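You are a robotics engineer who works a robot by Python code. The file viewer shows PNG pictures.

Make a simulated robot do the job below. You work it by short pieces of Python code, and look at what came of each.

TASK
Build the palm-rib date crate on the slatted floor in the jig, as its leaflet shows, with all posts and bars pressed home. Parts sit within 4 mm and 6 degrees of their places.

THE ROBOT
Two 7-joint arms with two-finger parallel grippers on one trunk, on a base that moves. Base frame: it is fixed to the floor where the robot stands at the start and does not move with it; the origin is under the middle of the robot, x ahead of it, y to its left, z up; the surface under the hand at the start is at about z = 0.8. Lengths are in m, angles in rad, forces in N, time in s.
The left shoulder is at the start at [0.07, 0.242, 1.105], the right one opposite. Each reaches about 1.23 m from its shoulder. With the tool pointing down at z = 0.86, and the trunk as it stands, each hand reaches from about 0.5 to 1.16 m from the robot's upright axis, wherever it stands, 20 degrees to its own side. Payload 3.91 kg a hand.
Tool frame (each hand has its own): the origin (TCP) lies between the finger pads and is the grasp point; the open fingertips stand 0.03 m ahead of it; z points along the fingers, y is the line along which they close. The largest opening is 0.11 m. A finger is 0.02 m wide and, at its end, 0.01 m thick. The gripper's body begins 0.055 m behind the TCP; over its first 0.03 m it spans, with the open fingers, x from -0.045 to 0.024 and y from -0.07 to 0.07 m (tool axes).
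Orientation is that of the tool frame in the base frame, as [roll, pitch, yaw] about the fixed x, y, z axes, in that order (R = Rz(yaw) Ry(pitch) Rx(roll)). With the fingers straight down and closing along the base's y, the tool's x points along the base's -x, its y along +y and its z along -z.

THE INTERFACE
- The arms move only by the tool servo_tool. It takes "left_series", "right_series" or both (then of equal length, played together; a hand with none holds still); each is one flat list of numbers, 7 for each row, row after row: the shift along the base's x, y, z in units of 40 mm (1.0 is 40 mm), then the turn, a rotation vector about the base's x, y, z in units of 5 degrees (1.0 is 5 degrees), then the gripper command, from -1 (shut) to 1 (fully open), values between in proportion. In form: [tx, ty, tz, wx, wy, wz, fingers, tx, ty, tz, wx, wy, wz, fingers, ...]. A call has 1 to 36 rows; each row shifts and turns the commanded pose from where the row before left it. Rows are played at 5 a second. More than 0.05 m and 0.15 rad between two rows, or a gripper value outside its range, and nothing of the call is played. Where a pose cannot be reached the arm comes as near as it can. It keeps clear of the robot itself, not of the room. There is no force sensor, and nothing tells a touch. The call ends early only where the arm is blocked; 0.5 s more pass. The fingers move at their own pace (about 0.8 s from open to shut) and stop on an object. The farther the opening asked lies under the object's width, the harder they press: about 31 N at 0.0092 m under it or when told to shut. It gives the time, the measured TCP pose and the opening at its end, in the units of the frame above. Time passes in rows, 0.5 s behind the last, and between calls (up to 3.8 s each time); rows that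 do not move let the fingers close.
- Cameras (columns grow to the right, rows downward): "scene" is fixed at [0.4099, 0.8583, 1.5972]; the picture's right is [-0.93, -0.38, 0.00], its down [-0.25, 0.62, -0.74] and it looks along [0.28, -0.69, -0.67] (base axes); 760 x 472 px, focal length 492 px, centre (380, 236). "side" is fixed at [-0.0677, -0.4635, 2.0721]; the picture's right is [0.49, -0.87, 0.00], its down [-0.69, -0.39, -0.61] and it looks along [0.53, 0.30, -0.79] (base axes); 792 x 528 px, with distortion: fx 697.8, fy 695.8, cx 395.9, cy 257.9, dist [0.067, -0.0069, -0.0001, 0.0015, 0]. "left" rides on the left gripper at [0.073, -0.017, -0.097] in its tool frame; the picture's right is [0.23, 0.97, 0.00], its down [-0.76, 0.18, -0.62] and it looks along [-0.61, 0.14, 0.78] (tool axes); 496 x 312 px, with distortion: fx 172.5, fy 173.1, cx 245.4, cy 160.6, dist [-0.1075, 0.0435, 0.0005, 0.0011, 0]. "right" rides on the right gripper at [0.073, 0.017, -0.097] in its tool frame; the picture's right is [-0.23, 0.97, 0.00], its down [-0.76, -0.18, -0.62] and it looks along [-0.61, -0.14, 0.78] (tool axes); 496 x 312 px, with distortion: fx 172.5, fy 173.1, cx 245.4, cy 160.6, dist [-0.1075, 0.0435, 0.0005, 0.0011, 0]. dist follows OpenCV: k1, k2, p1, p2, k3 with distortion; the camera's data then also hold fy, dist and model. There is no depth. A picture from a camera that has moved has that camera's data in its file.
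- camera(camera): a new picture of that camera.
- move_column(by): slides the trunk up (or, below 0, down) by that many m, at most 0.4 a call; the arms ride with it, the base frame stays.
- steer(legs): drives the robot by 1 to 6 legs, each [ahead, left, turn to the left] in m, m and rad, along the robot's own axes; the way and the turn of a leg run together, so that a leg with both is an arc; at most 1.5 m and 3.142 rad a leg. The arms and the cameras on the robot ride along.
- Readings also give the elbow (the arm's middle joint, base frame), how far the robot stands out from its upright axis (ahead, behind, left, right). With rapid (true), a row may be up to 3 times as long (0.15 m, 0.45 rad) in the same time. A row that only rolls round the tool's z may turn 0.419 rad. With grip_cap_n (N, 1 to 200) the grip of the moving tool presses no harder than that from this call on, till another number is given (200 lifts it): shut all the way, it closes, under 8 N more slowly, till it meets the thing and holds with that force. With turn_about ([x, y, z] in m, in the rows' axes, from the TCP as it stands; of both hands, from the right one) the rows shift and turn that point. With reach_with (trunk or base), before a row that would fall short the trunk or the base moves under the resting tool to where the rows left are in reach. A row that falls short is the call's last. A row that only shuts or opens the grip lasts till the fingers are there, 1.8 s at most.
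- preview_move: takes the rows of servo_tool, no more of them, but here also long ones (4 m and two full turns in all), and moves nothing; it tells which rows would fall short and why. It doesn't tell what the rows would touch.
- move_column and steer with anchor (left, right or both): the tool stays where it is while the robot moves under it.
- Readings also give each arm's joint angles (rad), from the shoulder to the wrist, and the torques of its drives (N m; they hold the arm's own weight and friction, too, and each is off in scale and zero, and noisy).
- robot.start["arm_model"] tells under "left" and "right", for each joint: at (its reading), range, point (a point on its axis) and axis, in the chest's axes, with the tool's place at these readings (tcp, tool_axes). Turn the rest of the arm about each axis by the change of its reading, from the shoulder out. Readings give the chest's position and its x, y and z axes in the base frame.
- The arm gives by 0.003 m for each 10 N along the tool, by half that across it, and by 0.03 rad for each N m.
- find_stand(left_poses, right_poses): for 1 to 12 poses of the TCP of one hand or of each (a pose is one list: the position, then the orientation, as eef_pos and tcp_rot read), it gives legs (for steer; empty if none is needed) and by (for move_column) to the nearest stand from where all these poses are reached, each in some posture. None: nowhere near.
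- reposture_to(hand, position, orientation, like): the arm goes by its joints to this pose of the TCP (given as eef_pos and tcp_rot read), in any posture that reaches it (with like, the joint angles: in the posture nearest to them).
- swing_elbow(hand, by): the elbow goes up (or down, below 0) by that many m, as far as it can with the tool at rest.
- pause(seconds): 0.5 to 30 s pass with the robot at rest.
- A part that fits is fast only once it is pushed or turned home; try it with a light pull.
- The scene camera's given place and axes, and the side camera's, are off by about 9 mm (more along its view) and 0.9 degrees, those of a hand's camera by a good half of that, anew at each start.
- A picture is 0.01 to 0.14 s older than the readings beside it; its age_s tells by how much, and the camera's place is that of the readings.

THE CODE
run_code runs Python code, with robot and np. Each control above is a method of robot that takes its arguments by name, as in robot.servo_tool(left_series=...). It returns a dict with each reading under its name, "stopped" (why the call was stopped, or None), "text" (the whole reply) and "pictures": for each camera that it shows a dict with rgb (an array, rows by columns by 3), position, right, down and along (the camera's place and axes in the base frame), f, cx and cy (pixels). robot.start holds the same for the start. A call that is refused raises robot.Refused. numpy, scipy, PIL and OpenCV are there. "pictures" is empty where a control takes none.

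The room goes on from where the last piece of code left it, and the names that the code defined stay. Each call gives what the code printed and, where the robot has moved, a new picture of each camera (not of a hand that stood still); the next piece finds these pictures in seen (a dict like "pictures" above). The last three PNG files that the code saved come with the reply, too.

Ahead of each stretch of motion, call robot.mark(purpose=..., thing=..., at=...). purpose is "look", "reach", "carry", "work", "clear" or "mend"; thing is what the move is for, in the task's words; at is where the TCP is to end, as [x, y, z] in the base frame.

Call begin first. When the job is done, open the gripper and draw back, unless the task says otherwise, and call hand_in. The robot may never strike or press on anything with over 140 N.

Request:
begin()

```text
The code runs in /workdir/runs/start0.
time: 0.0
left_eef_pos: [0.6146, 0.3711, 1.0855]
left_tcp_rot: [3.14, -0.002, 3.141]
left_opening: 0.11
left_joint angles: [1.314, 1.134, -0.883, 2.114, 1.712, -2.009, 0.972]
left_joint torques: [33.0, 8.05, 16.83, 4.13, 0.31, -0.38, 0.35]
left_elbow: [0.3225, 0.7208, 1.0645]
right_eef_pos: [0.6645, -0.2163, 1.1358]
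right_tcp_rot: [-3.14, -0.003, 3.141]
right_opening: 0.1101
right_joint angles: [1.541, 0.836, -1.068, 2.0, -1.384, 2.012, -1.943]
right_joint torques: [40.31, 2.14, 22.68, -7.25, -0.11, -0.61, -0.03]
right_elbow: [0.4571, -0.6213, 1.1095]
trunk travel left (down, up): [-0.55, 0.39]
robot x, y, heading: [0.0041, 0.0028, 0.003]
stands out: [0.723, 0.27, 0.817, 0.714]
chest position: [0.0099, 0.0013, 1.1045]
chest axes: [[1.0, 0.0, -0.0086], [0.0, 1.0, -0.001], [0.0086, 0.001, 1.0]]
at 0 s; pictures: scene, right, left, side
```

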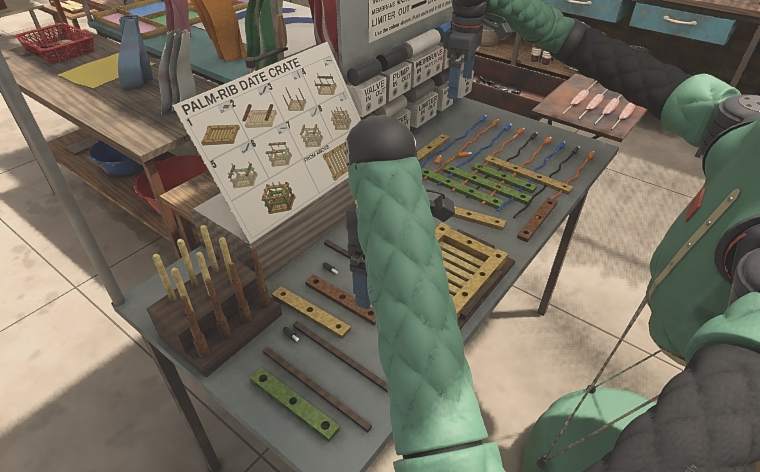

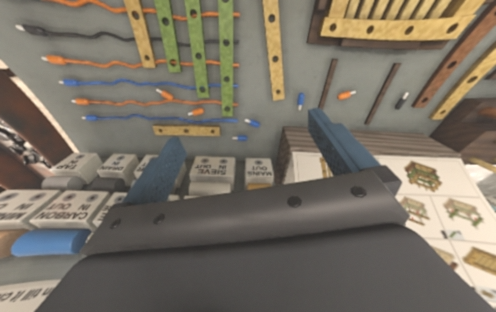

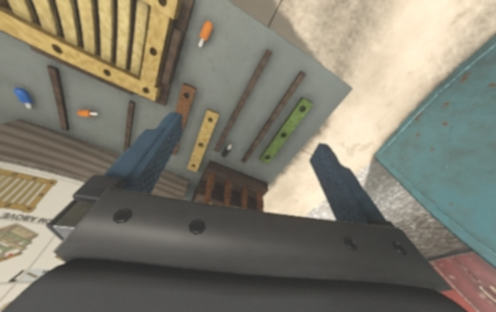

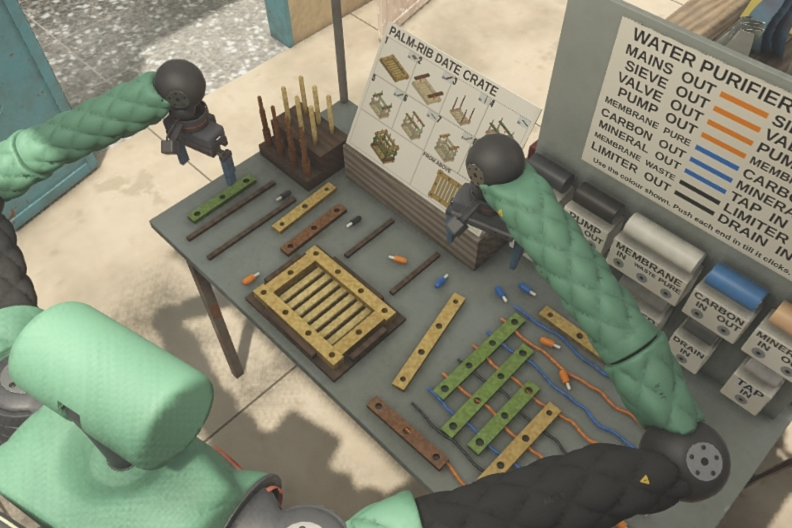

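```python
from PIL import Image
import cv2, os
print(robot.start.keys())
P=robot.start['pictures']
for k,v in P.items():
    print(k,{a:(b if a!='rgb' else b.shape) for a,b in v.items()})
print(robot.start['arm_model'])
def crop(img,box,s,name):
    im=Image.fromarray(img).crop(box)
    im=im.resize((int(im.width*s),int(im.height*s)),Image.LANCZOS)
    im.save(name)
crop(P['scene']['rgb'],(165,35,375,250),5,'a.png')
crop(P['side']['rgb'],(335,15,555,240),5,'b.png')
crop(P['side']['rgb'],(150,60,640,500),2.6,'c.png')
print(os.listdir('.'))
```

```text
dict_keys(['stopped', 'text', 'time', 'left_eef_pos', 'left_tcp_rot', 'left_opening', 'left_joint angles', 'left_joint torques', 'left_elbow', 'right_eef_pos', 'right_tcp_rot', 'right_opening', 'right_joint angles', 'right_joint torques', 'right_elbow', 'trunk travel left (down, up)', 'robot x, y, heading', 'stands out', 'chest position', 'chest axes', 'pictures', 'arm_model'])
scene {'position': array([0.4099, 0.8583, 1.5972]), 'right': array([-0.9252, -0.3796,  0.    ]), 'down': array([-0.2533,  0.6173, -0.7448]), 'along': array([ 0.2827, -0.6891, -0.6673]), 'f': 492.1, 'cx': 380.0, 'cy': 236.0, 'age_s': 0.127, 'rgb': (472, 760, 3)}
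right {'position': array([ 0.5907, -0.1994,  1.2327]), 'right': array([ 0.2286,  0.9735, -0.0012]), 'down': array([ 0.762 , -0.1782,  0.6226]), 'along': array([ 0.6058, -0.1432, -0.7826]), 'f': 172.5, 'cx': 245.4, 'cy': 160.6, 'fy': 173.1, 'dist': array([-0.1075,  0.0435,  0.0005,  0.0011,  0.    ]), 'model': 'radial', 'age_s': 0.123, 'rgb': (312, 496, 3)}
left {'position': array([0.543 , 0.3532, 1.1823]), 'right': array([-2.293e-01,  9.733e-01,  3.000e-04]), 'down': array([0.7621, 0.1794, 0.6221]), 'along': array([ 0.6055,  0.1429, -0.7829]), 'f': 172.5, 'cx': 245.4, 'cy': 160.6, 'fy': 173.1, 'dist': array([-0.1075,  0.0435,  0.0005,  0.0011,  0.    ]), 'model': 'radial', 'age_s': 0.119, 'rgb': (312, 496, 3)}
side {'position': array([-0.0677, -0.4635,  2.0721]), 'right': array([ 0.4933, -0.8699,  0.    ]), 'down': array([-0.6913, -0.392 , -0.607 ]), 'along': array([ 0.528 ,  0.2994, -0.7947]), 'f': 697.8, 'cx': 395.9, 'cy': 257.9, 'fy': 695.8, 'dist': array([ 0.067 , -0.0069, -0.0001,  0.0015,  0.    ]), 'model': 'radial', 'age_s': 0.127, 'rgb': (528, 792, 3)}
{'left': {'at': [1.31371, 1.13499, -0.88331, 2.11429, 1.71182, -2.00957, 0.97232], 'range': [[-1.15192, 2.96706], [-0.40143, 2.56563], [-2.56563, 2.56563], [0.03491, 2.51327], [-2.86234, 2.86234], [-2.00713, 2.00713], [-3.00197, 3.00197]], 'point': [[0.0605, 0.1548, 0.0014], [0.0605, 0.2414, 0.0015], [0.1269, 0.3885, -0.0152], [0.3128, 0.7195, -0.0378], [0.4223, 0.6225, 0.0364], [0.5931, 0.3684, 0.1831], [0.594, 0.3685, 0.1281]], 'axis': [[0.0, -1.0, -0.001], [0.246, -0.001, 0.9693], [-0.4092, -0.9066, 0.103], [0.3674, -0.267, -0.8909], [-0.5032, 0.7485, -0.4319], [-0.8261, -0.5634, -0.0139], [-0.0159, -0.0014, 0.9999]], 'slides': [False, False, False, False, False, False, False], 'tcp': [0.5961, 0.3687, -0.0069],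 'tool_axes': [[-0.9999, 0.0, -0.0159], [0.0, 1.0, 0.0014], [0.0159, 0.0014, -0.9999]]}, 'right': {'at': [1.54095, 0.83619, -1.06779, 1.99997, -1.38492, 2.01149, -1.94203], 'range': [[-1.15192, 2.96706], [-0.40143, 2.56563], [-2.56563, 2.56563], [0.03491, 2.51327], [-2.86234, 2.86234], [-2.00713, 2.00713], [-3.00197, 3.00197]], 'point': [[0.0605, -0.157, 0.0011], [0.0605, -0.2436, 0.001], [0.1693, -0.364, -0.0014], [0.4475, -0.6231, 0.0103], [0.5317, -0.5045, 0.0861], [0.6408, -0.2186, 0.2329], [0.6417, -0.2186, 0.1779]], 'axis': [[0.0, -1.0, -0.001], [-0.0214, 0.001, -0.9998], [0.6702, -0.742, -0.0151], [-0.3389, -0.324, 0.8833], [0.3216, 0.8424, 0.4324], [-0.9316, 0.3633, -0.0149], [0.0162, 0.0006, -0.9999]], 'slides': [False, False, False, False, False, False, False], 'tcp': [0.6439, -0.2185, 0.0429], 'tool_axes': [[-0.9999, 0.0006, -0.0162], [0.0006, 1.0, 0.0006], [0.0162, 0.0006, -0.9999]]}}
['now.json', '.link', '.new', 'a.png', '.mark', 'c.png', '.shown', 'printed.txt', 'pics', 'b.png']
at 0 s; pictures: a.png, b.png, c.png
```

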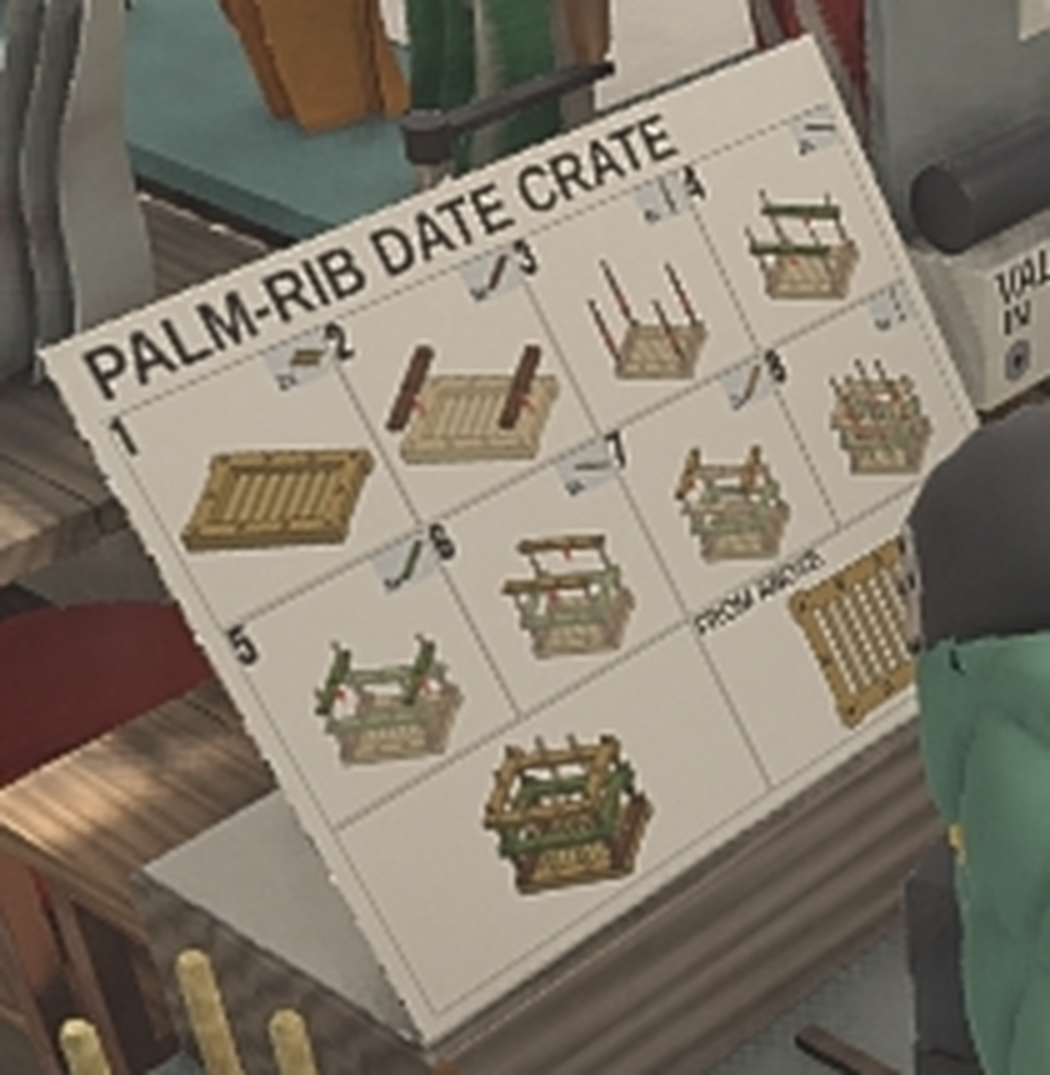

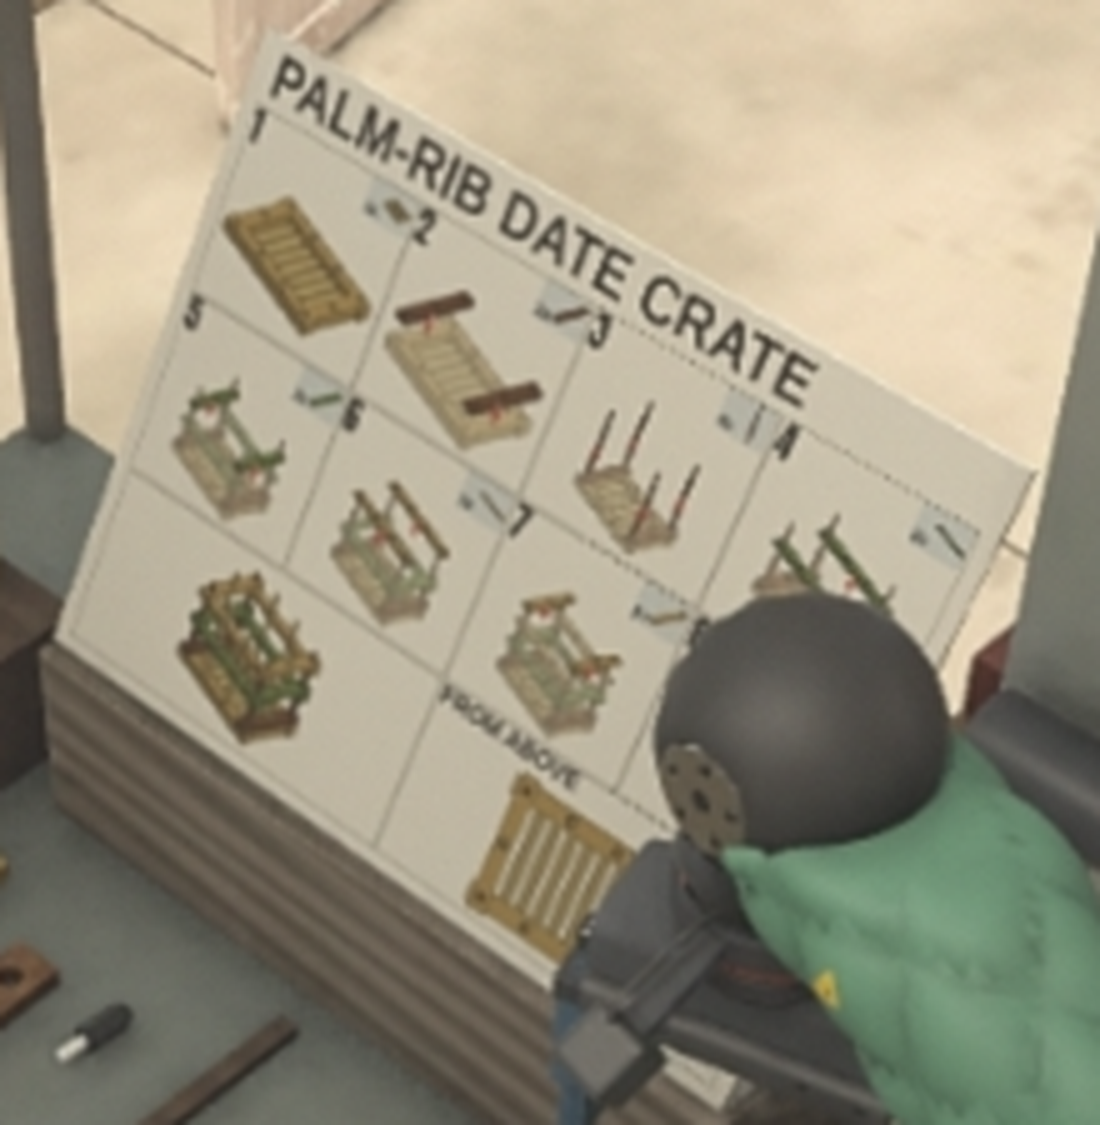

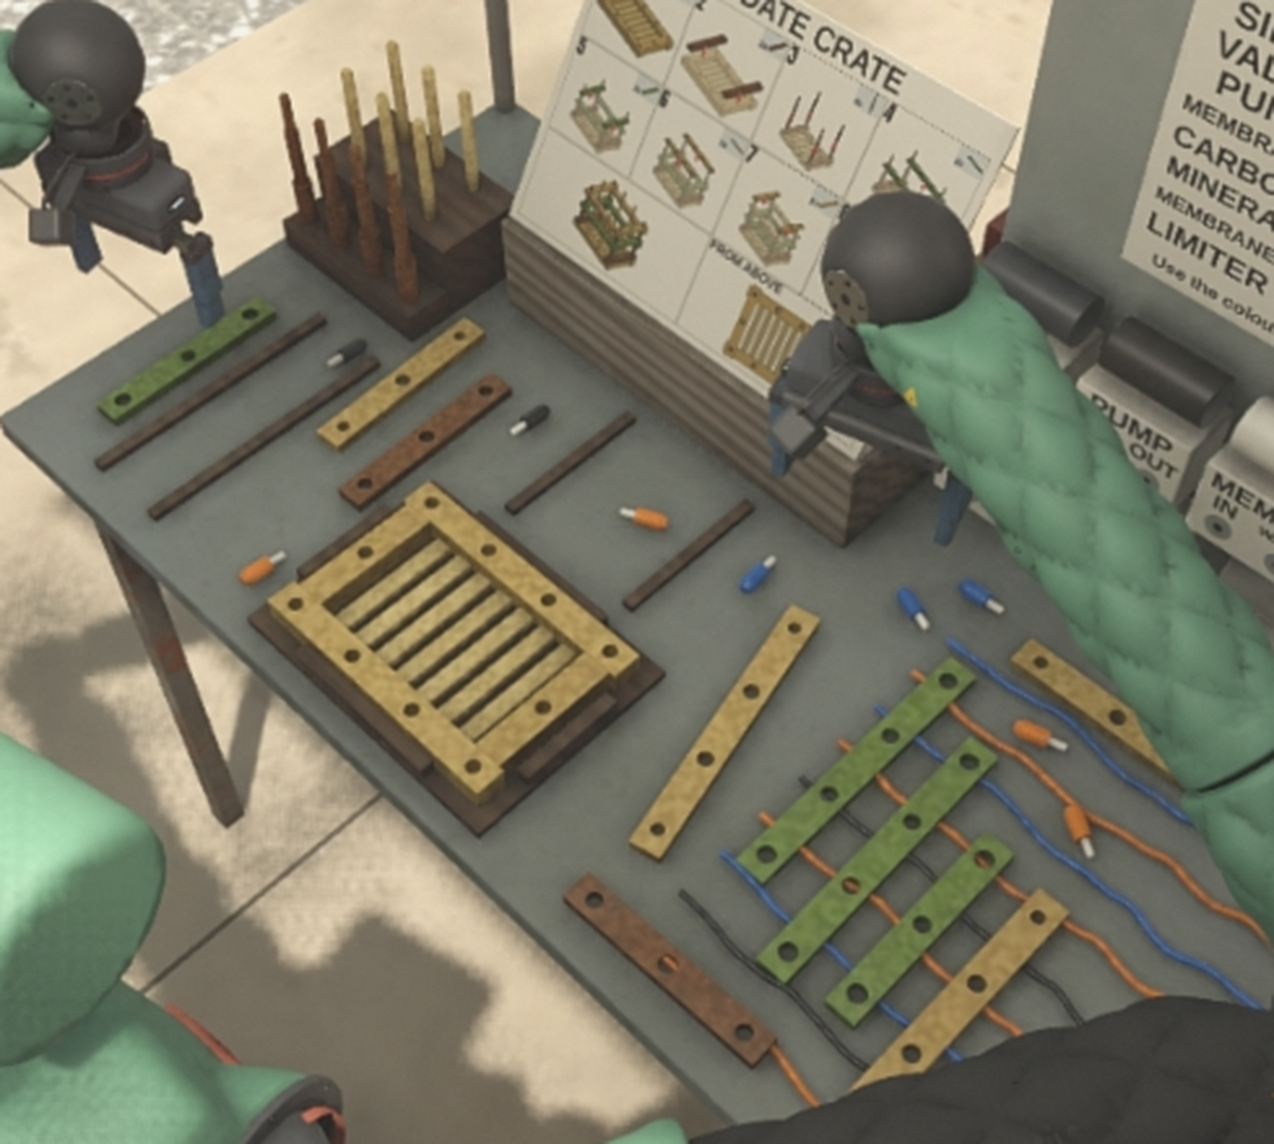

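```python
from scipy.spatial.transform import Rotation as Rot
from scipy.optimize import least_squares
def camK(c):
    return np.array([[c['f'],0,c['cx']],[0,c.get('fy',c['f']),c['cy']],[0,0,1.]]), np.array(c.get('dist',np.zeros(5)),float)
def camR(c):
    R=np.array([c['right'],c['down'],c['along']],float)
    u,s,vt=np.linalg.svd(R); return u@vt
def proj(c,X):
    X=np.atleast_2d(np.array(X,float)); K,d=camK(c)
    Y=(X-c['position'])@camR(c).T
    x=Y[:,0]/Y[:,2]; y=Y[:,1]/Y[:,2]; r2=x*x+y*y
    k=1+d[0]*r2+d[1]*r2**2+d[4]*r2**3
    xd=x*k+2*d[2]*x*y+d[3]*(r2+2*x*x); yd=y*k+d[2]*(r2+2*y*y)+2*d[3]*x*y
    return np.stack([K[0,0]*xd+K[0,2],K[1,1]*yd+K[1,2]],1)
def ray(c,uv):
    uv=np.atleast_2d(np.array(uv,float)); K,d=camK(c)
    n=cv2.undistortPointsIter(uv.reshape(-1,1,2),K,d,None,None,(3,100,1e-10)).reshape(-1,2)
    D=np.c_[n,np.ones(len(n))]@camR(c)
    return D/np.linalg.norm(D,axis=1,keepdims=True)
def onz(c,uv,z):
    D=ray(c,uv); t=(z-c['position'][2])/D[:,2]
    return c['position']+D*t[:,None]
def tri(obs):
    A=np.zeros((3,3));b=np.zeros(3)
    for c,uv in obs:
        d=ray(c,uv)[0];M=np.eye(3)-np.outer(d,d);A+=M;b+=M@c['position']
    X=np.linalg.solve(A,b)
    return X,[np.round(proj(c,X)[0]-uv,1) for c,uv in obs]
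def ortho(c,x0,x1,y0,y1,z,res=0.0005,name=None,grid=0.05):
    # picture: up = +x, left = +y
    xs=np.arange(x1,x0,-res); ys=np.arange(y1,y0,-res)
    XX,YY=np.meshgrid(xs,ys,indexing='ij')
    X=np.stack([XX.ravel(),YY.ravel(),np.full(XX.size,z)],1)
    uv=proj(c,X).reshape(len(xs),len(ys),2).astype(np.float32)
    im=cv2.remap(c['rgb'],uv[...,0],uv[...,1],cv2.INTER_CUBIC)
    im=np.ascontiguousarray(im)
    if grid:
        for x in np.arange(np.ceil(x0/grid)*grid,x1,grid):
            r=int(round((x1-x)/res)); cv2.line(im,(0,r),(12,r),(255,255,255),1); cv2.putText(im,'%.2f'%x,(14,r+4),0,0.4,(255,255,255),1)
        for y in np.arange(np.ceil(y0/grid)*grid,y1,grid):
            r=int(round((y1-y)/res)); cv2.line(im,(r,0),(r,12),(255,255,255),1); cv2.putText(im,'%.2f'%y,(r-16,24),0,0.4,(255,255,255),1)
    if name: Image.fromarray(im).save(name)
    return im
# leaflet rectification
def rect(img,pts,W,H):
    M=cv2.getPerspectiveTransform(np.float32(pts),np.float32([[0,0],[W,0],[W,H],[0,H]]))
    return cv2.warpPerspective(img,M,(W,H),flags=cv2.INTER_LANCZOS4)
a=rect(P['scene']['rgb'],[(165+38/5,35+350/5),(165+810/5,35+32/5),(165+1040/5,35+560/5),(165+425/5,35+1045/5)],1400,1050)
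Image.fromarray(a).save('a.png')
ortho(P['side'],0.35,1.15,-0.75,0.65,0.81,0.001,'b.png')
crop(P['scene']['rgb'],(130,210,400,460),4.5,'c.png')
```

```text
at 0 s; pictures: a.png, b.png, c.png
```

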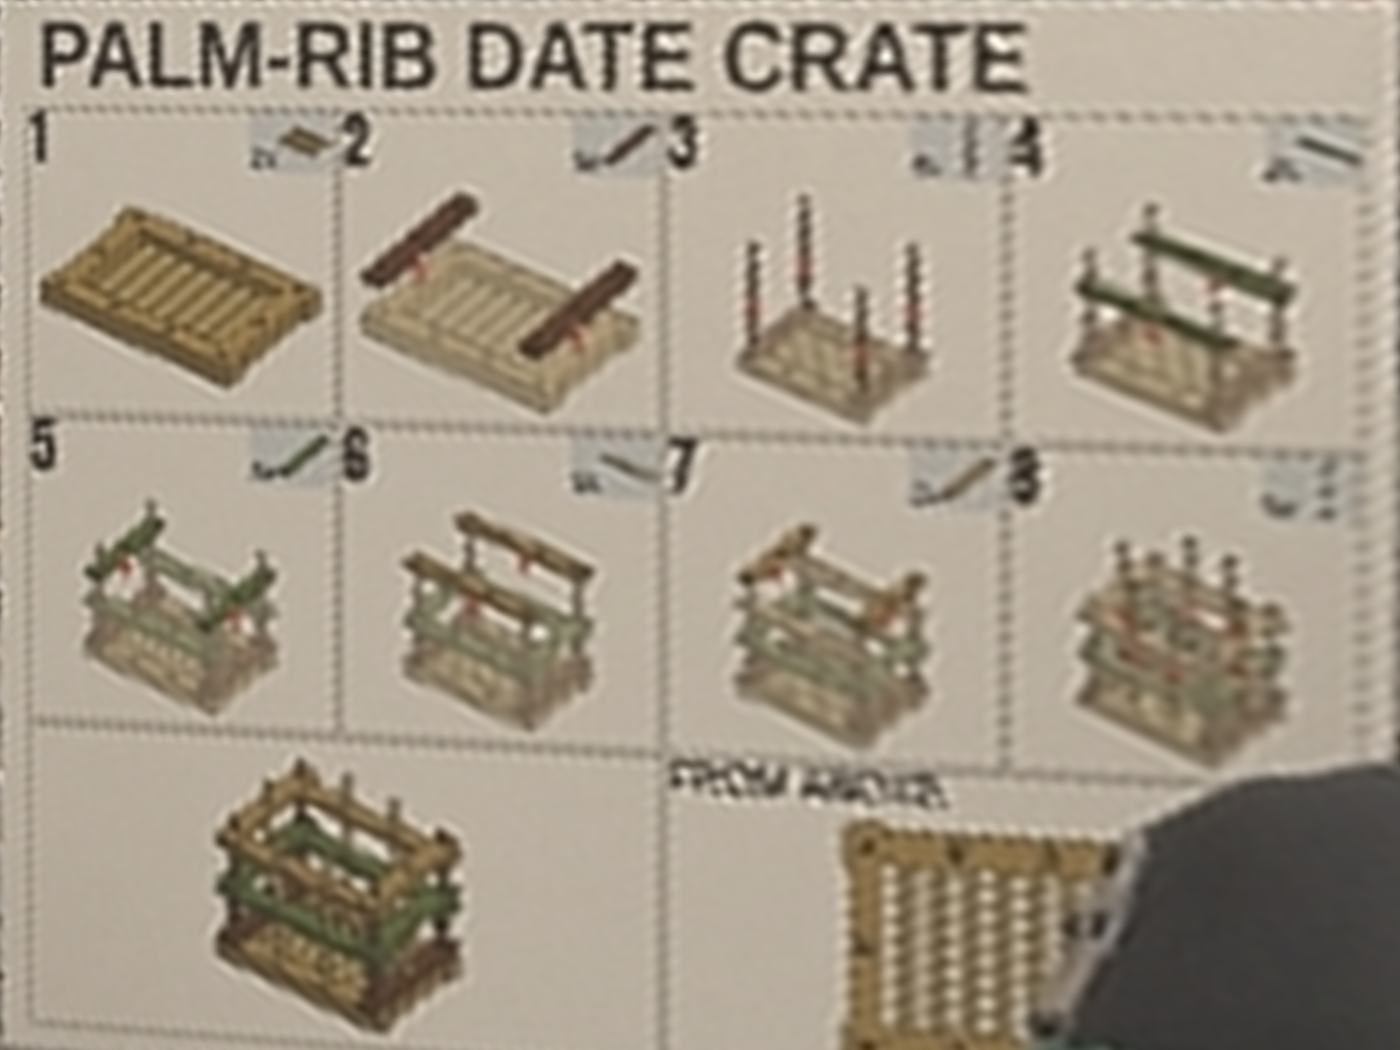

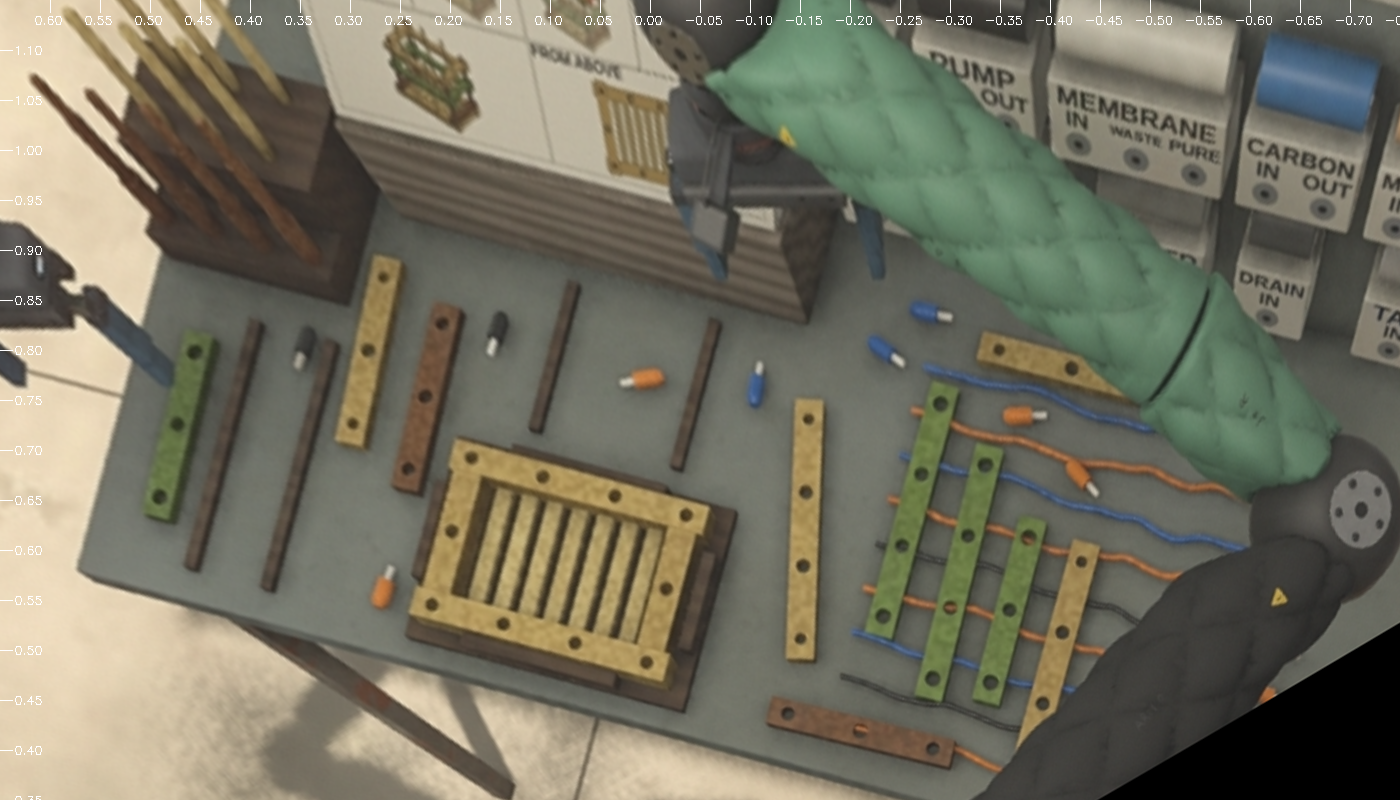

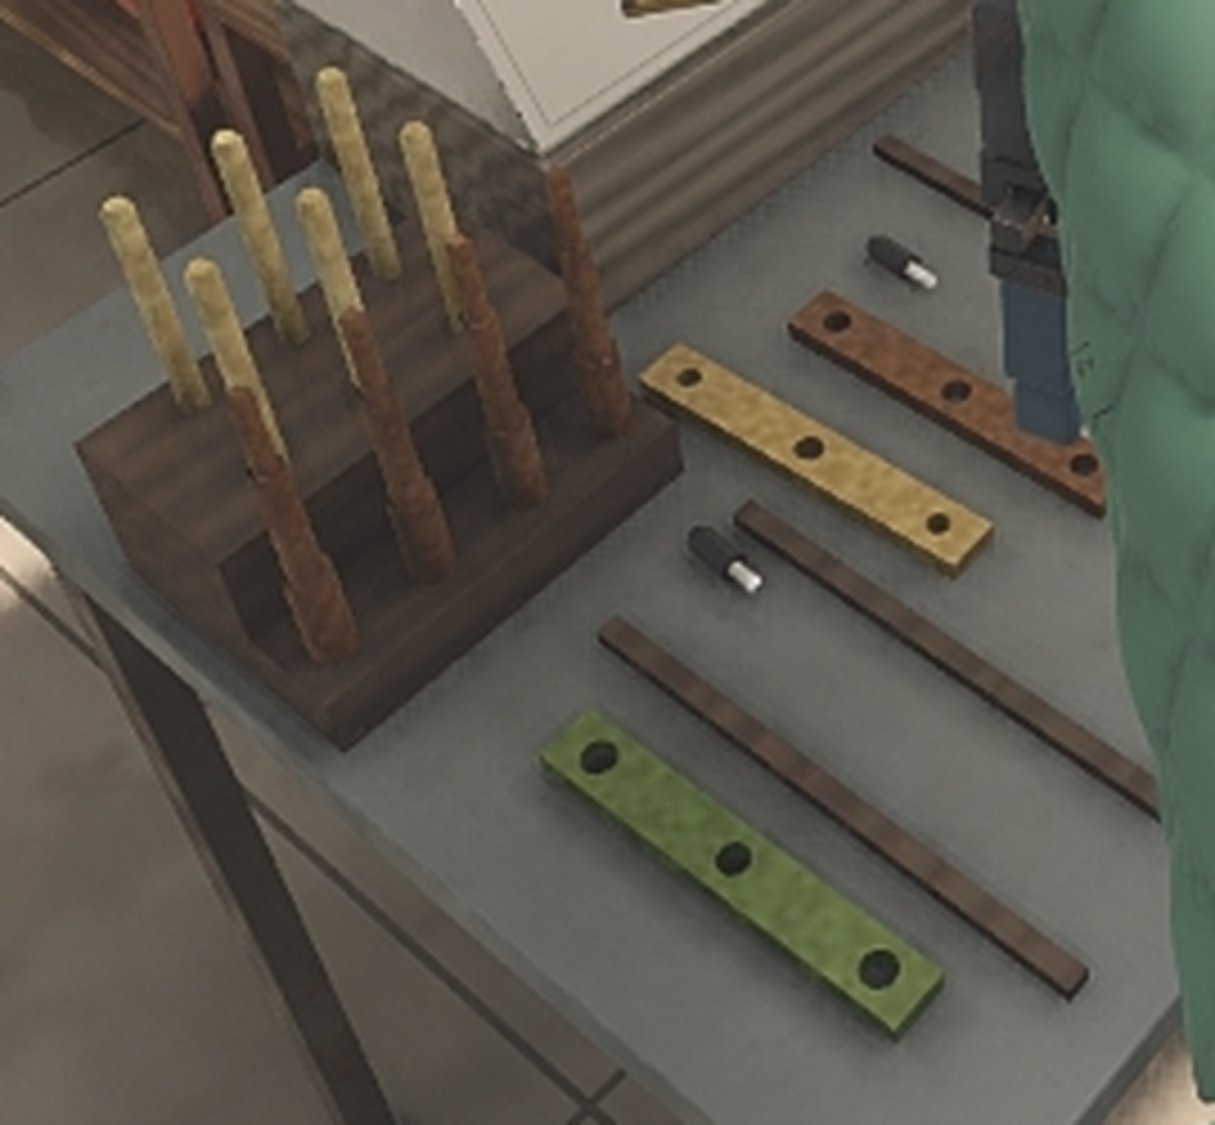

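```python
crop(P['scene']['rgb'],(400,100,620,330),5.5,'a.png')
crop(P['right']['rgb'],(0,0,496,180),3,'b.png')
crop(P['left']['rgb'],(0,0,360,220),4,'c.png')
```

```text
at 0 s; pictures: a.png, b.png, c.png
```

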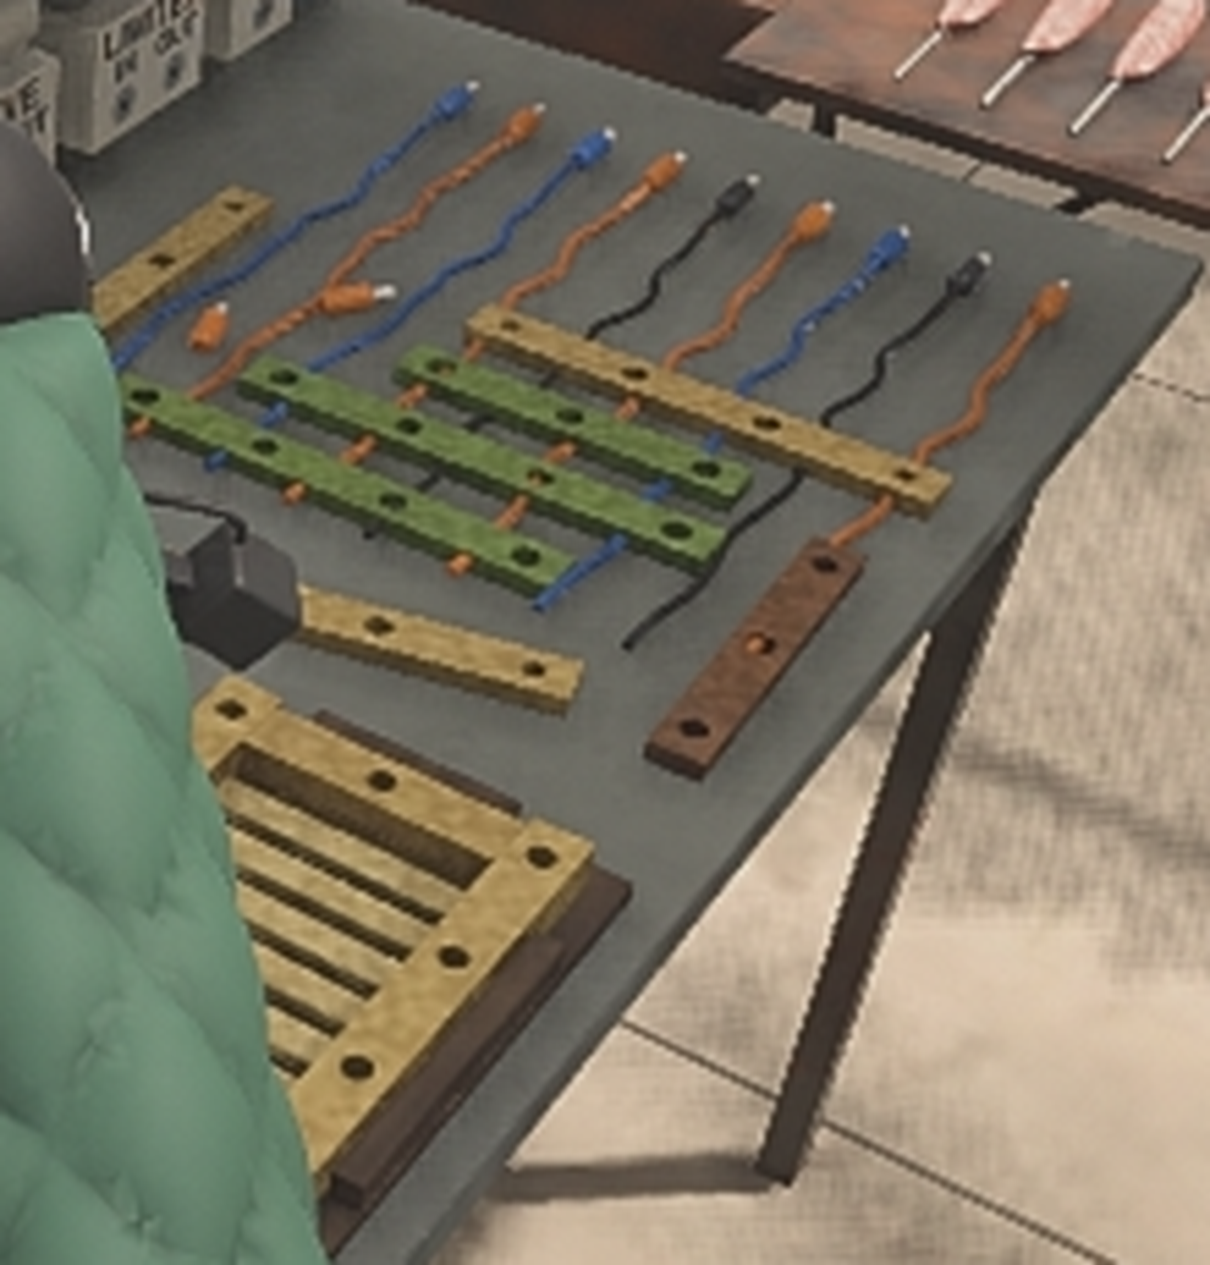

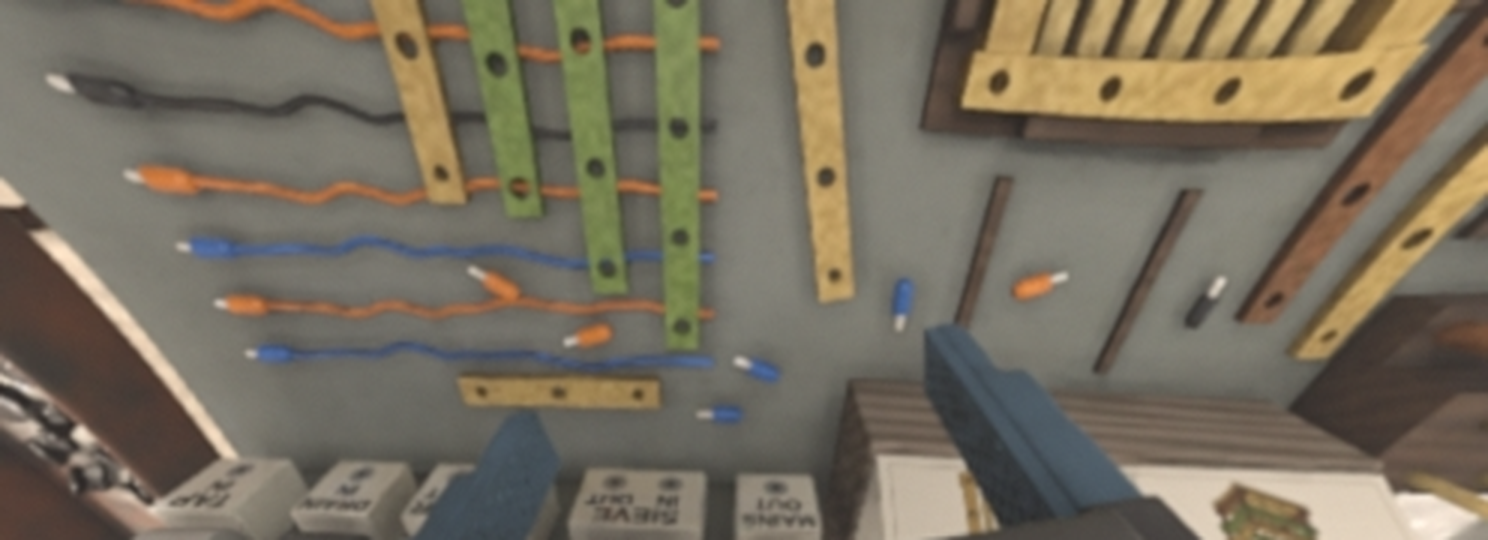

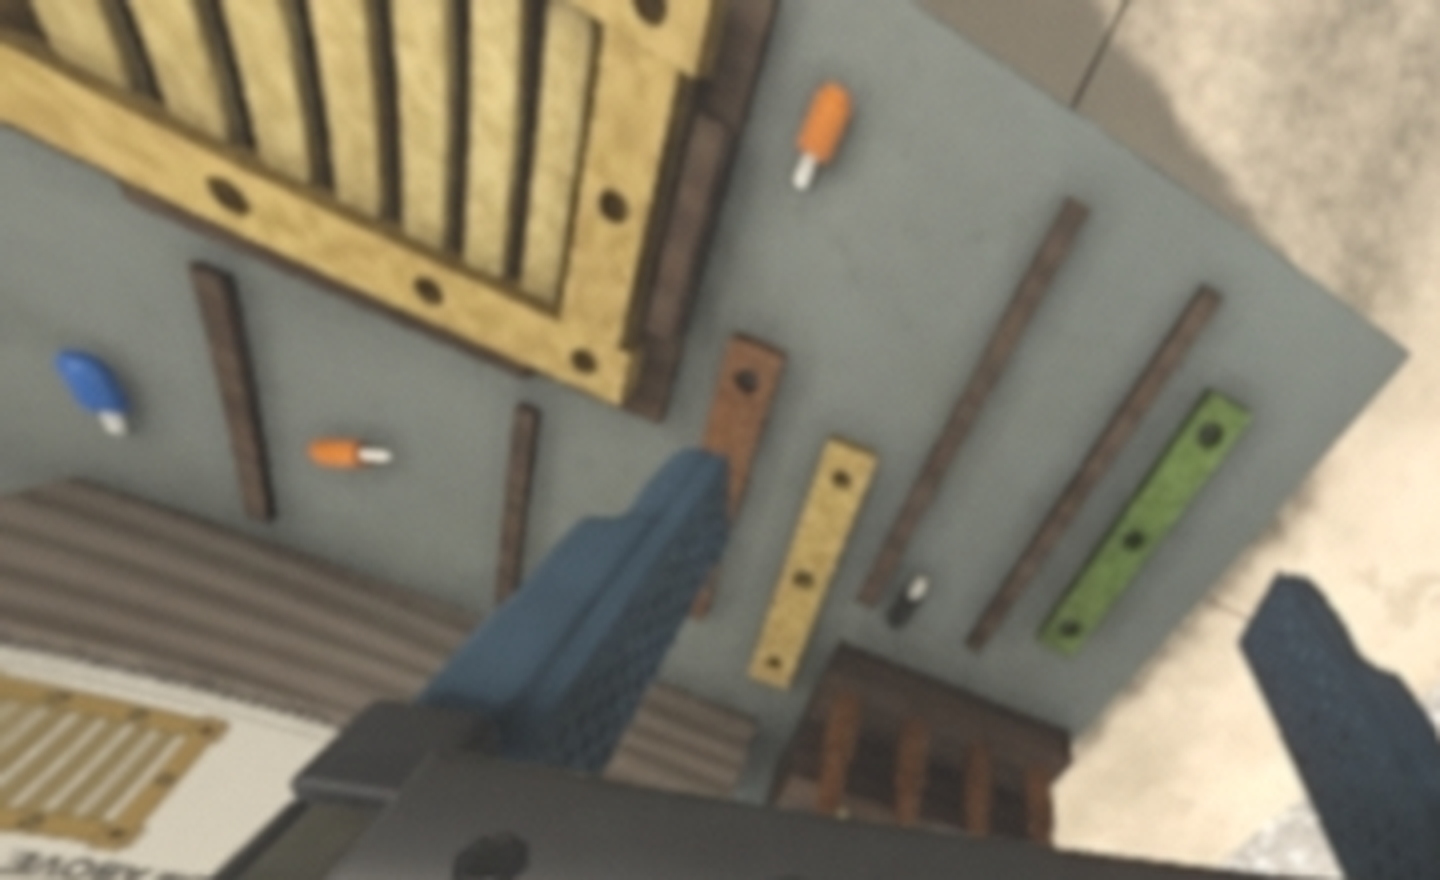

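```python
crop(P['side']['rgb'],(235,235,415,385),7,'a.png')
crop(P['side']['rgb'],(245,65,355,195),9,'b.png')
crop(P['side']['rgb'],(360,280,620,490),5,'c.png')
```

```text
at 0 s; pictures: a.png, b.png, c.png
```

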